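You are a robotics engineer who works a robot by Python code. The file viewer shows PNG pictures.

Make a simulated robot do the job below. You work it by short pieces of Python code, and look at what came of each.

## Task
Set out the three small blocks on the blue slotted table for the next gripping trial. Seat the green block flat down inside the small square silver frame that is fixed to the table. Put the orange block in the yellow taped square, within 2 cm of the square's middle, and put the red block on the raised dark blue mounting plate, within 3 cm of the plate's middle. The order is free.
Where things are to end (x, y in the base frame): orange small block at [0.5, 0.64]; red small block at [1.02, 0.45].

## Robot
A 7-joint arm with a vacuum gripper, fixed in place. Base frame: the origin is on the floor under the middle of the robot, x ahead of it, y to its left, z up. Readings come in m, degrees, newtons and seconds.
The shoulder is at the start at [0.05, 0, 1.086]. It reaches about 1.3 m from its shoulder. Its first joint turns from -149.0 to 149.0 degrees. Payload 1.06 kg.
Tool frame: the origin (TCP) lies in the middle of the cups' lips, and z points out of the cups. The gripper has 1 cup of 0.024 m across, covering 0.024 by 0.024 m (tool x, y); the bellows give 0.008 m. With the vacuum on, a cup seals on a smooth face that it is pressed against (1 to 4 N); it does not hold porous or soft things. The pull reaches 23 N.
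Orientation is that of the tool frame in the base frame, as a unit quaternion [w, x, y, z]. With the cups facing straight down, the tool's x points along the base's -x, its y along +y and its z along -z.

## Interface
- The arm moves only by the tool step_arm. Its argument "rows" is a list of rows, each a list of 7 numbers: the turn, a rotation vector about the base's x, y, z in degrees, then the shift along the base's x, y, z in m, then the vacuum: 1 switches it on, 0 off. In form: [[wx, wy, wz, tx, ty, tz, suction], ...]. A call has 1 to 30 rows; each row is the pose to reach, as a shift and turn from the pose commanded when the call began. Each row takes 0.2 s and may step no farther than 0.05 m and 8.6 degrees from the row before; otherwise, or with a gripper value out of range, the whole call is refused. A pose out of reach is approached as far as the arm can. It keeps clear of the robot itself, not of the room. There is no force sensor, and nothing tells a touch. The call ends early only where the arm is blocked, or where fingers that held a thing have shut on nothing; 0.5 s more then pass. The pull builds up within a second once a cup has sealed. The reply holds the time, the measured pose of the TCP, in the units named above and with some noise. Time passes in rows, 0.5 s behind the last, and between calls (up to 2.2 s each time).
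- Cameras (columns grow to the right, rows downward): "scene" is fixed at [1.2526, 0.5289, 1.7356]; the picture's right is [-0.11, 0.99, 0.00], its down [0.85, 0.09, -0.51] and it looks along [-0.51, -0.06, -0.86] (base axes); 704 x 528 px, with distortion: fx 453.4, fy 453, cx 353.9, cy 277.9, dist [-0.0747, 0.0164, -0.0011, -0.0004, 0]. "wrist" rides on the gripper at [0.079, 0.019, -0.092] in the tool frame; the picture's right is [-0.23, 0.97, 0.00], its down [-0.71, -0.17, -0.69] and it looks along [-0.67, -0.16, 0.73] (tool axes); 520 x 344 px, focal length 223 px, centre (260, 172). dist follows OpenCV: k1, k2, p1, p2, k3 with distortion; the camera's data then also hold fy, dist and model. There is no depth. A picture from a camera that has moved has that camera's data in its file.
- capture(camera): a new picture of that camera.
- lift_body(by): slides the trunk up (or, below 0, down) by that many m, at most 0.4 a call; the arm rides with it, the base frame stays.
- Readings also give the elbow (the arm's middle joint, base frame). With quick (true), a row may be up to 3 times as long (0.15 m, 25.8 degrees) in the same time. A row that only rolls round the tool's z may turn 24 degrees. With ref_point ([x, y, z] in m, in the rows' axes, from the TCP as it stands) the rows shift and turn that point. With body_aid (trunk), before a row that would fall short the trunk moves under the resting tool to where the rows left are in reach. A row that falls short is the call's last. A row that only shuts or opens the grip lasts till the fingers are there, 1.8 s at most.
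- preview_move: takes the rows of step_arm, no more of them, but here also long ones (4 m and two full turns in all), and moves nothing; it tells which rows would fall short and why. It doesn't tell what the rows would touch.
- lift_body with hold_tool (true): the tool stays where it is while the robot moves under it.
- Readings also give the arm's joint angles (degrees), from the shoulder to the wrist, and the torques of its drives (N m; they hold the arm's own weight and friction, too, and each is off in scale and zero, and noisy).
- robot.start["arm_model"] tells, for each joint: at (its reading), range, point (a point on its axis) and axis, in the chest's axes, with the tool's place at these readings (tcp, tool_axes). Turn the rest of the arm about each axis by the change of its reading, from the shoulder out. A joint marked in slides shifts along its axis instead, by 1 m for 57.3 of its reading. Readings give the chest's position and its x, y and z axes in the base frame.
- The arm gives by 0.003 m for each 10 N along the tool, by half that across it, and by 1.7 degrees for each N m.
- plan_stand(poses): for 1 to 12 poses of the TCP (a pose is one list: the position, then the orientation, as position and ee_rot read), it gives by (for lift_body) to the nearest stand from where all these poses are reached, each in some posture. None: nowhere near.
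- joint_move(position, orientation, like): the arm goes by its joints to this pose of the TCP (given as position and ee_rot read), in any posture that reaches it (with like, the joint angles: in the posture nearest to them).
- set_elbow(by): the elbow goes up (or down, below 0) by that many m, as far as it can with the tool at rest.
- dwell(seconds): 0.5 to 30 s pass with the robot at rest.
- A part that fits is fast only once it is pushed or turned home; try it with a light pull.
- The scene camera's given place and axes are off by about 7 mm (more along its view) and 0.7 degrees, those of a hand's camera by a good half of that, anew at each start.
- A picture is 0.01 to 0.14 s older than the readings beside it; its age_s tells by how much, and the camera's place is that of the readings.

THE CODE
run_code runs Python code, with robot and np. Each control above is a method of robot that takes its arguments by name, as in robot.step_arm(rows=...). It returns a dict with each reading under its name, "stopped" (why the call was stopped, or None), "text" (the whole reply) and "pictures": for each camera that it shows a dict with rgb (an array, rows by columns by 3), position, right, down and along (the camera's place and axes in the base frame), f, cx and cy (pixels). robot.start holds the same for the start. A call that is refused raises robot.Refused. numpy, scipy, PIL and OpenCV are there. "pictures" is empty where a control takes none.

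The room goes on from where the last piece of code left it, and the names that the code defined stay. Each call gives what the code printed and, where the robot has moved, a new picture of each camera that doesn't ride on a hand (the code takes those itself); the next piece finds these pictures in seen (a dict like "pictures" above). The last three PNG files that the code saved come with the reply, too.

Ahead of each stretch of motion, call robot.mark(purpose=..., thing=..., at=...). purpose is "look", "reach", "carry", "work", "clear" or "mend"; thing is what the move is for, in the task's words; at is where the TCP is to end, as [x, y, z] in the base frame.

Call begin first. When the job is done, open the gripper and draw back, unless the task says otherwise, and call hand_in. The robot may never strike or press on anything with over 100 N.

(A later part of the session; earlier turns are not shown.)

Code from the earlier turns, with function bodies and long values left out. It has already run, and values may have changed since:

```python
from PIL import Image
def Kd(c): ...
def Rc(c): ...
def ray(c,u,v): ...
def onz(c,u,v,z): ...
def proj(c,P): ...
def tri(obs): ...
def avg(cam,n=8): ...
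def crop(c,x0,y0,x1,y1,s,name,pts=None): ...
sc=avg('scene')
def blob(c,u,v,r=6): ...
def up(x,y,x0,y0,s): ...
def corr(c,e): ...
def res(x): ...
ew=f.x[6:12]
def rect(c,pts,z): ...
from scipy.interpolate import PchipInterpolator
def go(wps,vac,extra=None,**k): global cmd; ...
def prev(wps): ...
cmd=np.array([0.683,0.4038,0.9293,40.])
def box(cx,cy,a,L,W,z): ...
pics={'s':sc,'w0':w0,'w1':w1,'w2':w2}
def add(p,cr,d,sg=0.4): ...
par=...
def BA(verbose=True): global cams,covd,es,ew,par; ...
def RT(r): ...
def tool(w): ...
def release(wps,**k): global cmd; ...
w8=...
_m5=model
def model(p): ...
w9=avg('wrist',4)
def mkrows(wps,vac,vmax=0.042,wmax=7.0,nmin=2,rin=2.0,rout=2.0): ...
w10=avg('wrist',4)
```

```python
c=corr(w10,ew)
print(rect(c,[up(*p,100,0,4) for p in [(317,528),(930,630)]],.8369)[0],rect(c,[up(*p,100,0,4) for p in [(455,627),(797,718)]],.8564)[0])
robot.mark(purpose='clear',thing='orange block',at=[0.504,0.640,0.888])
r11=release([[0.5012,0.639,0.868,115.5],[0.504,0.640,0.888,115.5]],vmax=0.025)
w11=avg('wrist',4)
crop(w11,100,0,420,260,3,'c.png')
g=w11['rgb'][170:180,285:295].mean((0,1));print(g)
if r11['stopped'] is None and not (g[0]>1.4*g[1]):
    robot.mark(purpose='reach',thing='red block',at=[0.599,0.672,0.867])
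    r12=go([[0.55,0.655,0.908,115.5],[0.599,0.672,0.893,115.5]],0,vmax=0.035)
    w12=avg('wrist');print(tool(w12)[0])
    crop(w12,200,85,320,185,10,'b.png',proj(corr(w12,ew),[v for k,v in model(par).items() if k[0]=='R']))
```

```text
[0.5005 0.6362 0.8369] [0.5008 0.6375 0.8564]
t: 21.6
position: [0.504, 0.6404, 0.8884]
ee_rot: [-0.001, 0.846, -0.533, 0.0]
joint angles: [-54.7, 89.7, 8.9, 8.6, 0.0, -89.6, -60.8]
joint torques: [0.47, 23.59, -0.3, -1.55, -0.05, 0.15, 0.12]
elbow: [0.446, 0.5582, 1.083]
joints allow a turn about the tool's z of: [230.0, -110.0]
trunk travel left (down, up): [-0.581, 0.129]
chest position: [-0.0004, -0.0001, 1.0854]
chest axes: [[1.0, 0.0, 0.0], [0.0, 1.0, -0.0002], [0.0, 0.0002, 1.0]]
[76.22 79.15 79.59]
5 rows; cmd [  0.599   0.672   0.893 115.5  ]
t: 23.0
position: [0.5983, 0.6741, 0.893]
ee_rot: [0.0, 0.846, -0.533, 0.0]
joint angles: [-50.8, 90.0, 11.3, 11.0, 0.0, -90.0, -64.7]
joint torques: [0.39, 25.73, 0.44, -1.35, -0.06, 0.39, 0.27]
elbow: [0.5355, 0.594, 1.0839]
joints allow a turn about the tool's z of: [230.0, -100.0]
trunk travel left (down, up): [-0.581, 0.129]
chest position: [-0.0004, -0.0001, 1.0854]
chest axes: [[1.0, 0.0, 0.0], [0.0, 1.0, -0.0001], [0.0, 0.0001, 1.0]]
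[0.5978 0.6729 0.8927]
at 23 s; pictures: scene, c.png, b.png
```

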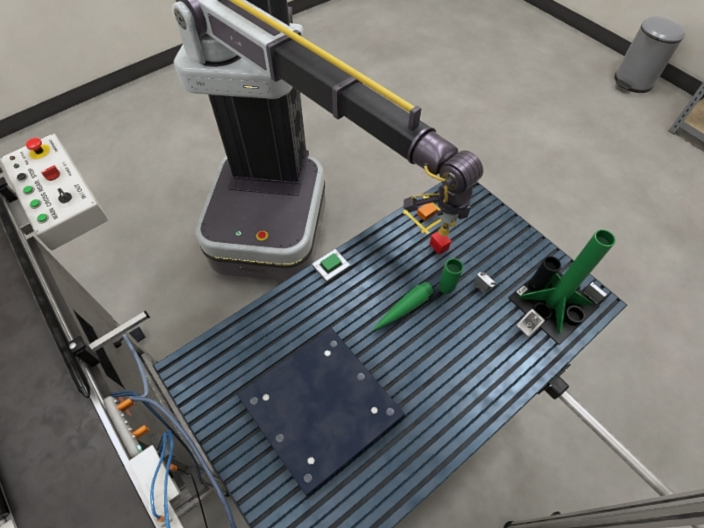

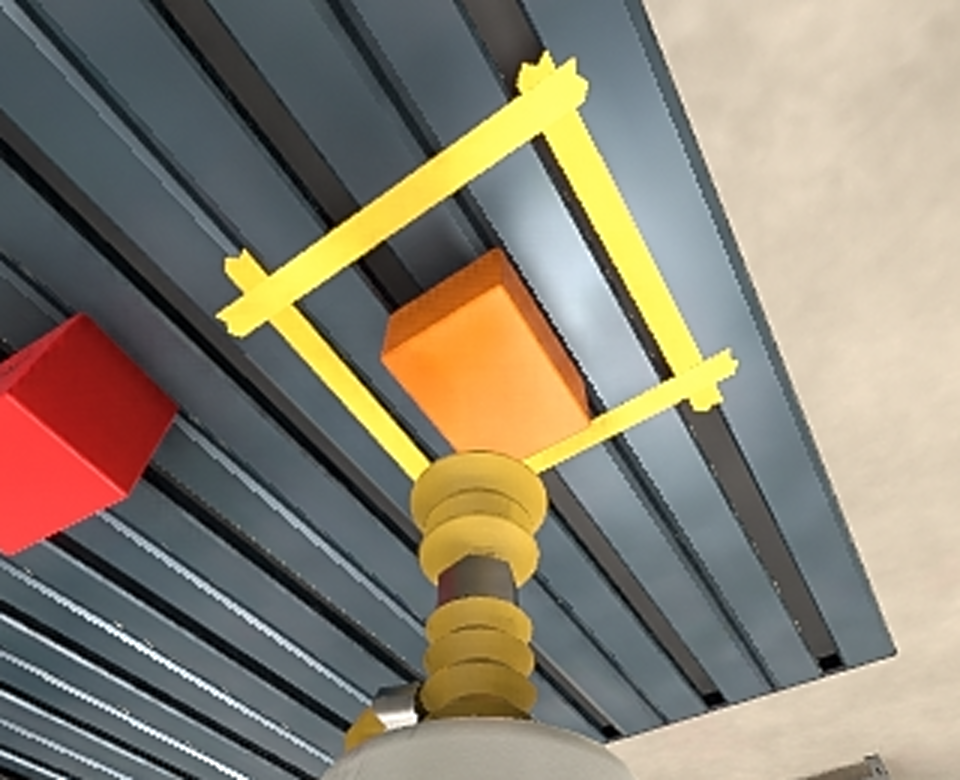

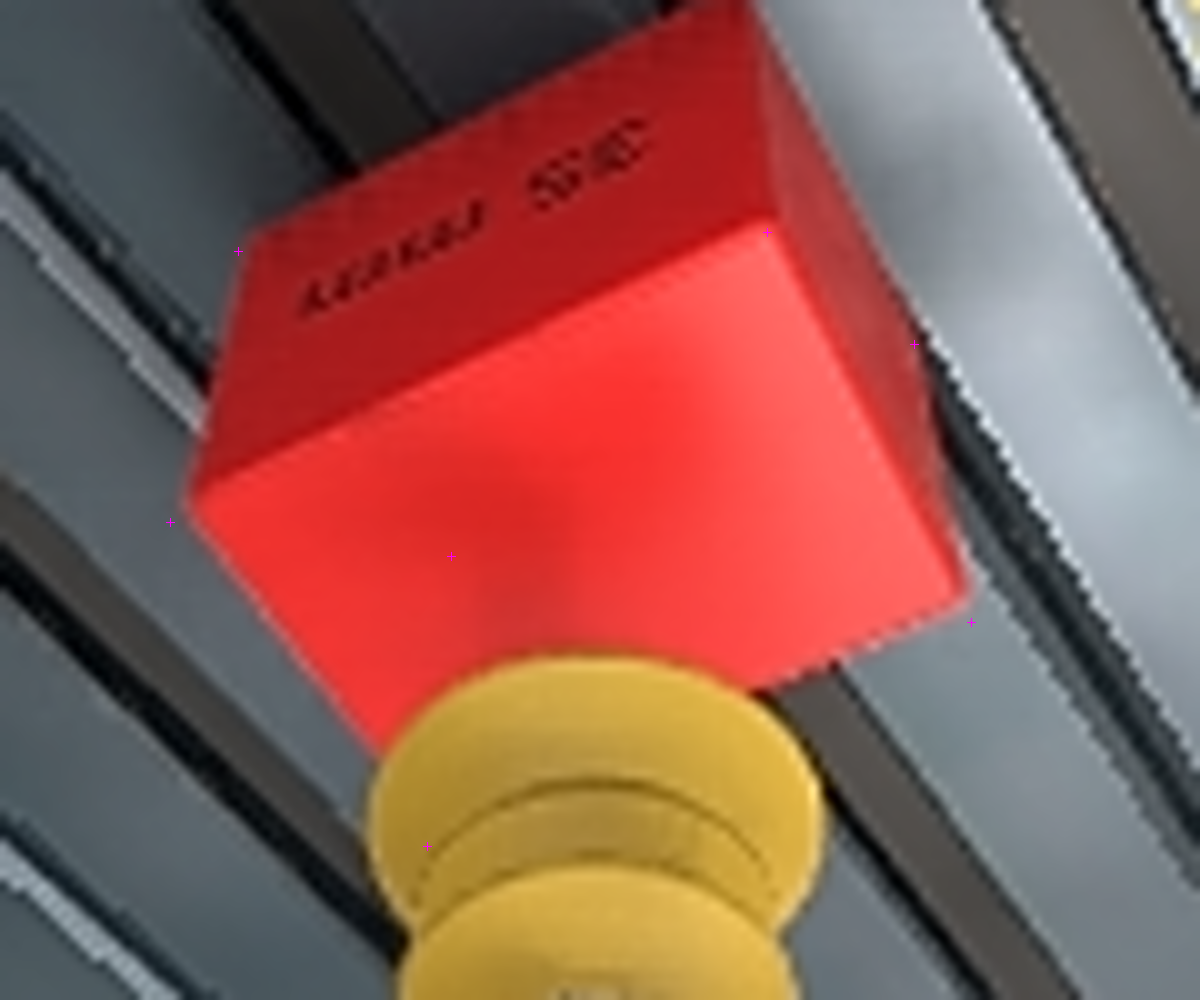

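```python
print(rect(corr(w12,ew),[up(*p,200,85,10) for p in [(185,503),(972,600)]],.8713))
r13=go([[0.5994,0.6707,0.880,115.5],[0.5994,0.6706,0.8662,115.5]],0,extra=[1,1],vmax=0.012)
w13=avg('wrist',4);print(tool(w13)[0])
crop(w13,0,0,520,344,2,'a.png')
path=[[0.601,0.668,0.895,115.5],[0.68,0.605,0.965,116.5],[0.86,0.515,0.965,119],[1.012,0.450,0.918,120.5],[1.018,0.448,0.8885,120.5]]
rows=mkrows(path,1,rout=4);print(np.array(rows)[:,3:6]+cmd[:3]);print(robot.preview_move(rows=rows)['text'])
print('plate edge',[tri([(cams['w2'],*up(*a,0,0,3)),(cams['w4'],*up(*b,0,0,3))]) for a,b in [((332,698),(95,527)),((360,646),(152,470))]])
```

```text
(array([0.5987, 0.6705, 0.8713]), array([0.0488, 0.0488]), array([-176.7392,    3.2608]))
6 rows; cmd [  0.5994   0.6706   0.8662 115.5   ]
t: 25.0
position: [0.5996, 0.671, 0.8666]
ee_rot: [-0.001, 0.846, -0.533, 0.0]
joint angles: [-50.7, 88.3, 11.2, 11.0, 0.0, -88.2, -64.8]
joint torques: [0.58, 3.88, -0.64, -1.89, -0.13, 0.21, 0.16]
elbow: [0.5355, 0.5929, 1.0623]
joints allow a turn about the tool's z of: [230.0, -100.0]
trunk travel left (down, up): [-0.581, 0.129]
chest position: [-0.0005, -0.0003, 1.0854]
chest axes: [[1.0, 0.0, 0.0001], [0.0, 1.0, 0.0], [-0.0001, 0.0, 1.0]]
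[0.598  0.6705 0.8669]
[[0.5996 0.6702 0.8762]
 [0.6022 0.6665 0.9013]
 [0.6189 0.6514 0.9302]
 [0.647  0.6288 0.9539]
 [0.6771 0.6069 0.9649]
 [0.7061 0.5892 0.965 ]
 [0.7382 0.572  0.965 ]
 [0.7724 0.5553 0.965 ]
 [0.8073 0.539  0.965 ]
 [0.8419 0.5233 0.965 ]
 [0.876  0.5077 0.9645]
 [0.9149 0.4905 0.9597]
 [0.9542 0.4736 0.9506]
 [0.9879 0.4595 0.9376]
 [1.0079 0.4515 0.9235]
 [1.015  0.449  0.909 ]
 [1.0175 0.4481 0.8937]
 [1.018  0.448  0.8885]]
every row is in reach
plate edge [(array([0.852 , 0.4461, 0.8576]), [array([-0. ,  0.2]), array([ 0.2, -0.2])]), (array([0.8527, 0.4457, 0.837 ]), [array([ 0. , -0.2]), array([-0.2,  0.2])])]
at 25 s; pictures: scene, a.png
```

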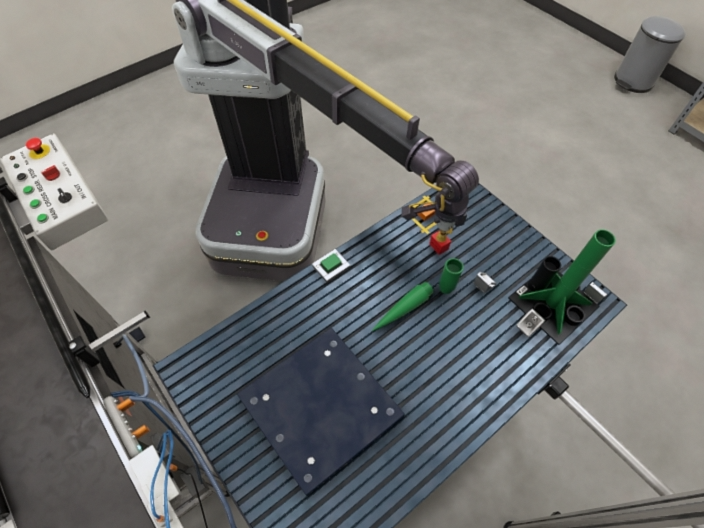

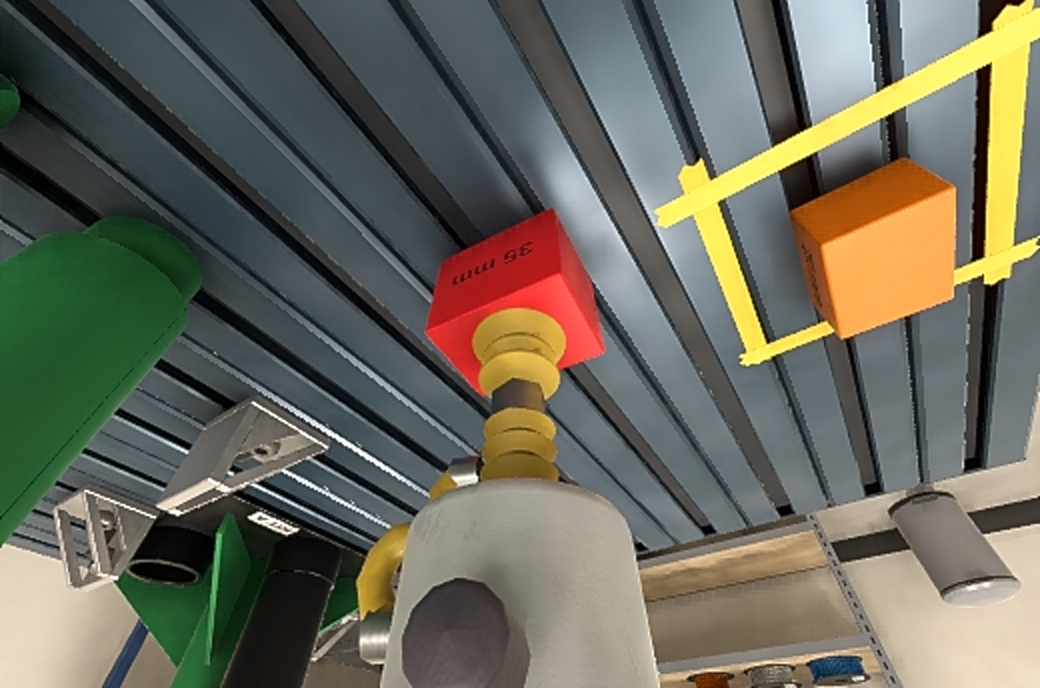

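```python
path=[[0.601,0.668,0.895,115.5],[0.68,0.605,0.958,116.5],[0.86,0.515,0.958,119],[1.012,0.450,0.916,120.5],[1.018,0.448,0.8862,120.5]]
robot.mark(purpose='carry',thing='red block',at=[1.018,0.448,0.8865])
r14=go(path,1,rout=4)
w14=avg('wrist',4);print(tool(w14)[0])
crop(w14,0,0,520,344,3,'a.png')
```

```text
18 rows; cmd [  1.018    0.448    0.8862 120.5   ]
t: 28.9
position: [1.0175, 0.4474, 0.8888]
ee_rot: [-0.003, 0.868, -0.496, 0.002]
joint angles: [-24.8, 89.8, 16.9, 16.7, -0.1, -89.4, -95.6]
joint torques: [0.82, 0.09, -0.61, -2.06, -0.22, 0.05, 0.12]
elbow: [0.9267, 0.4048, 1.0825]
joints allow a turn about the tool's z of: [260.0, -70.0]
trunk travel left (down, up): [-0.581, 0.129]
chest position: [-0.0018, -0.0002, 1.0866]
chest axes: [[1.0, 0.0001, 0.0007], [-0.0001, 1.0, 0.0002], [-0.0007, -0.0002, 1.0]]
[1.0168 0.4472 0.8894]
at 29 s; pictures: scene, a.png
```

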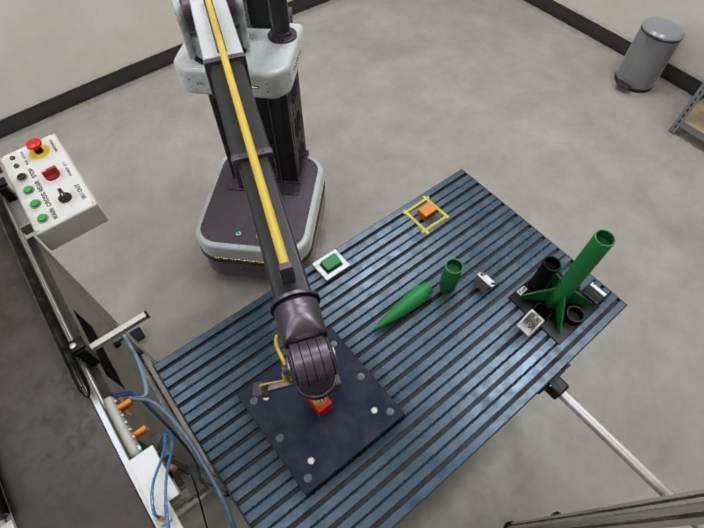

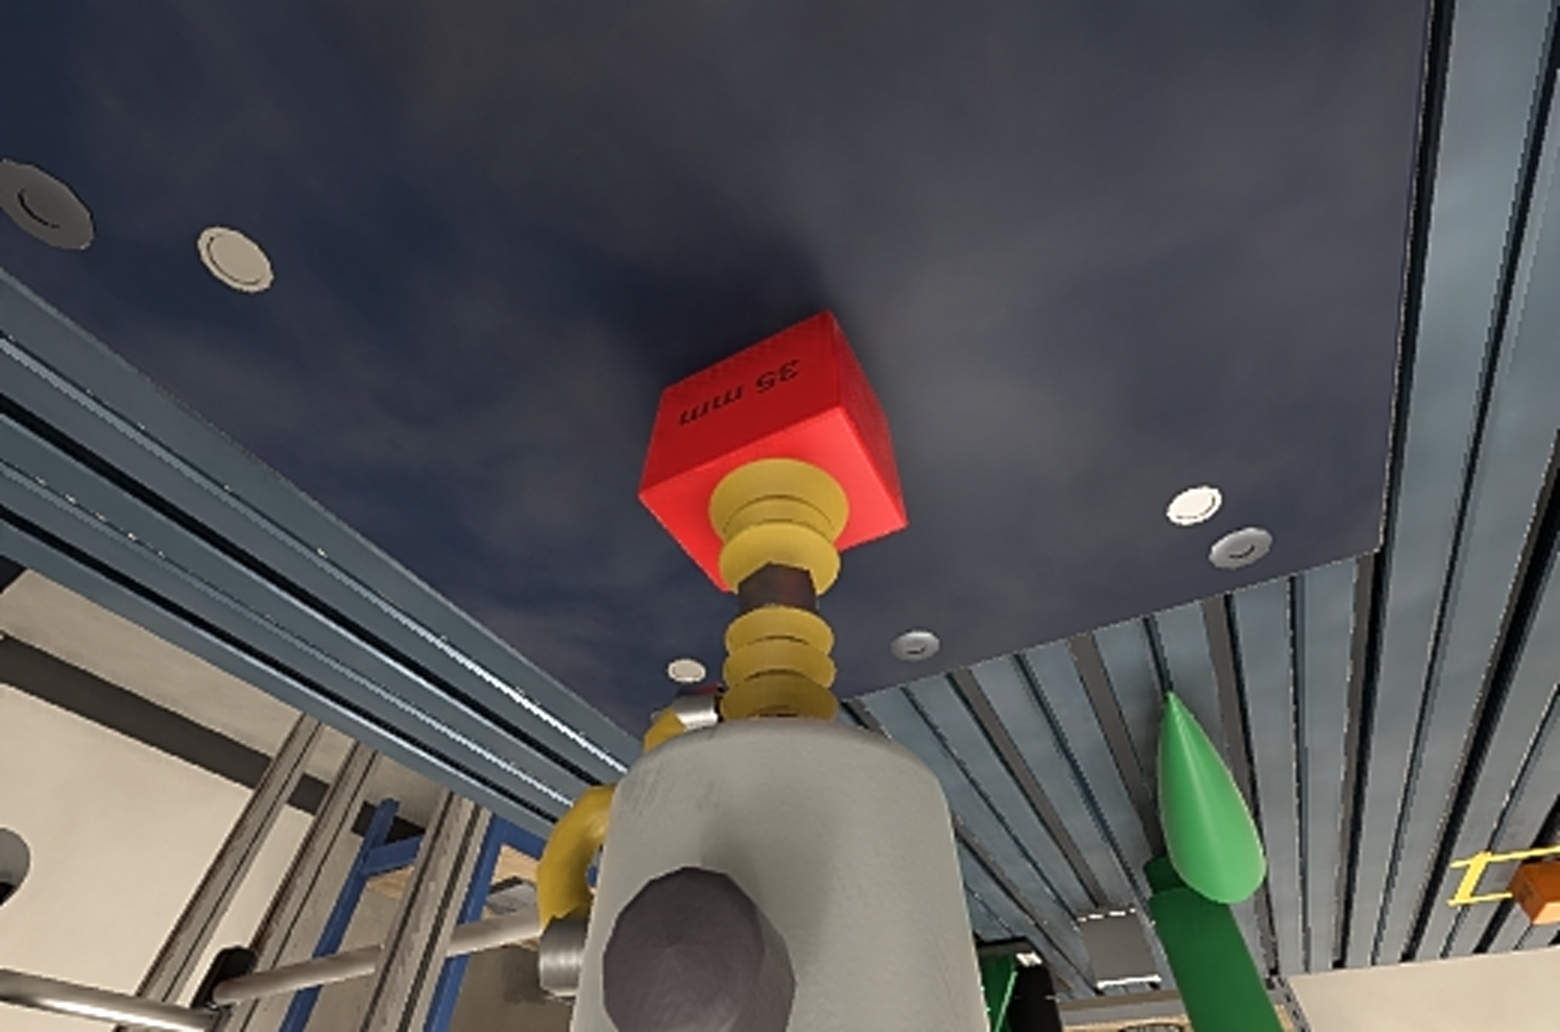

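```python
robot.mark(purpose='clear',thing='red block',at=[0.955,0.42,1.02])
r15=release([[1.018,0.448,0.92,120.5],[0.955,0.42,1.02,120.5]],vmax=0.04)
sf=avg('scene');wf=avg('wrist',4)
pts=box(par['fx'],par['fy'],135,.04,.03,.861)+box(.5008,.6375,135,.04,.03,.8564)+box(1.017,.4465,135,.03,.04,.8925)
crop(sf,225,185,475,500,4,'a.png',proj(cams['s'],pts))
crop(wf,0,0,520,344,2,'b.png')
d=np.abs(sf['rgb'].astype(int)-sc['rgb']).max(2);Image.fromarray(np.clip(d*4,0,255).astype(np.uint8)).resize((1056,792)).save('c.png')
```

```text
t: 31.6
position: [0.9561, 0.4183, 1.0193]
ee_rot: [0.001, 0.868, -0.496, -0.001]
joint angles: [-24.8, 97.3, 15.2, 14.9, 0.1, -97.3, -95.5]
joint torques: [0.35, 29.58, 4.59, 1.53, -0.07, 0.2, 0.23]
elbow: [0.8654, 0.3795, 1.2013]
joints allow a turn about the tool's z of: [260.0, -70.0]
trunk travel left (down, up): [-0.581, 0.129]
chest position: [-0.0005, -0.0005, 1.0859]
chest axes: [[1.0, 0.0, -0.0001], [0.0, 1.0, -0.0001], [0.0001, 0.0001, 1.0]]
at 32 s; pictures: scene, a.png, b.png, c.png
```

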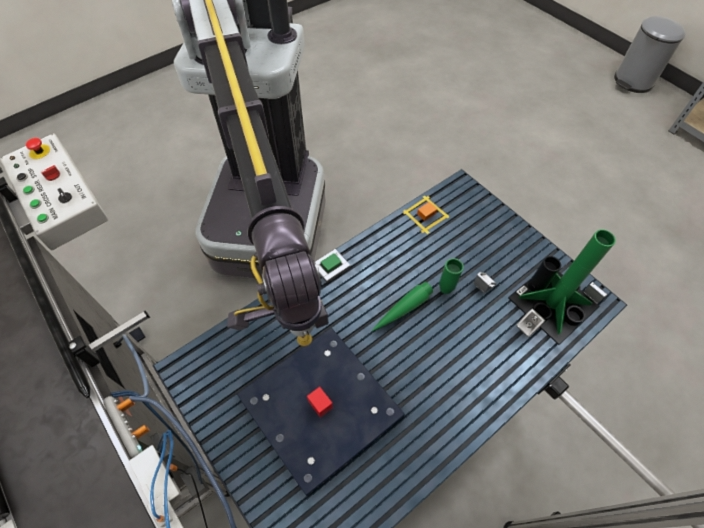

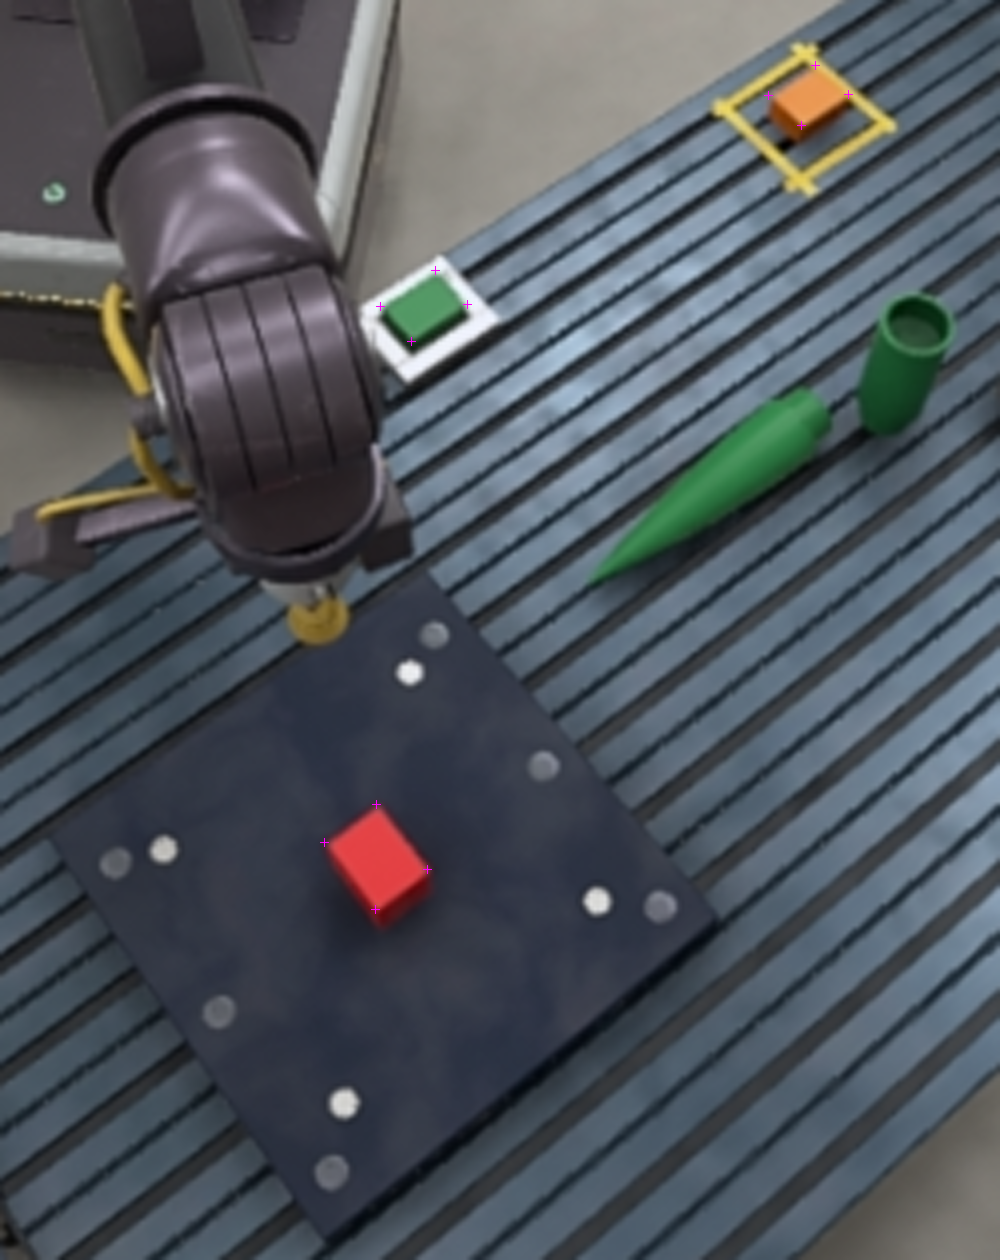

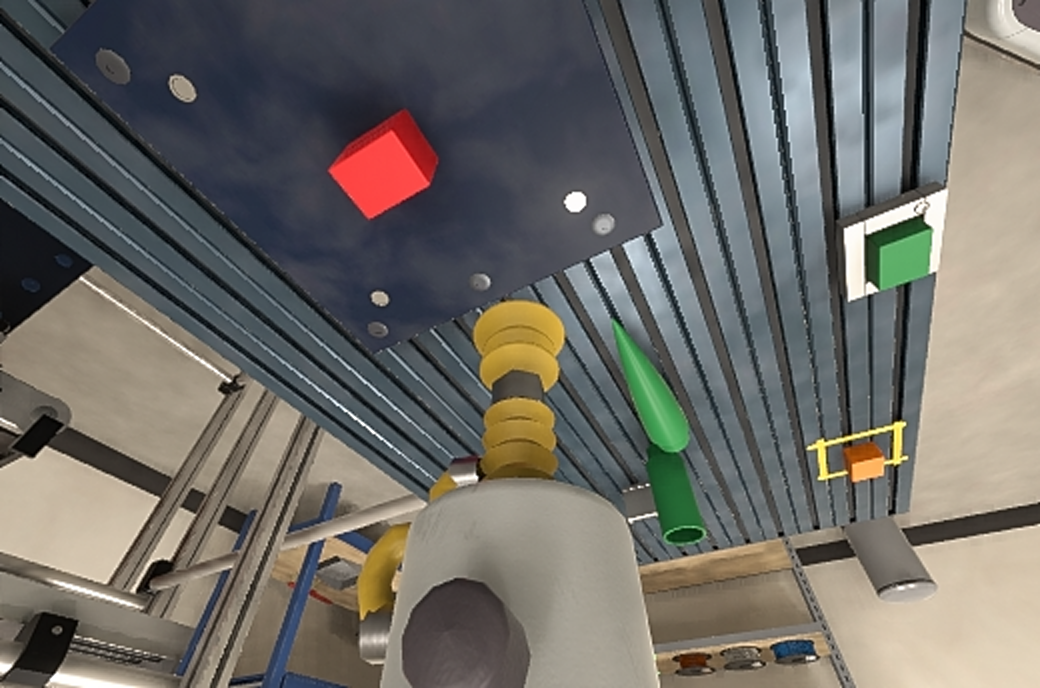

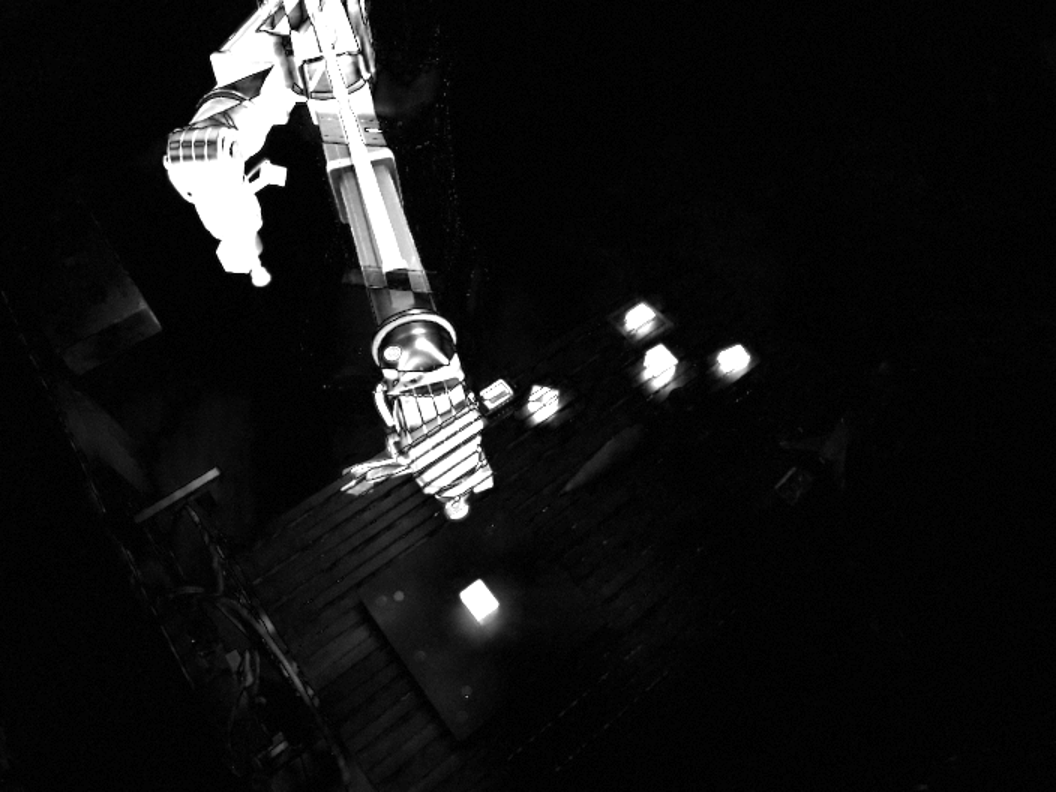

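Request:
hand_in()

```text
Handed in.
```

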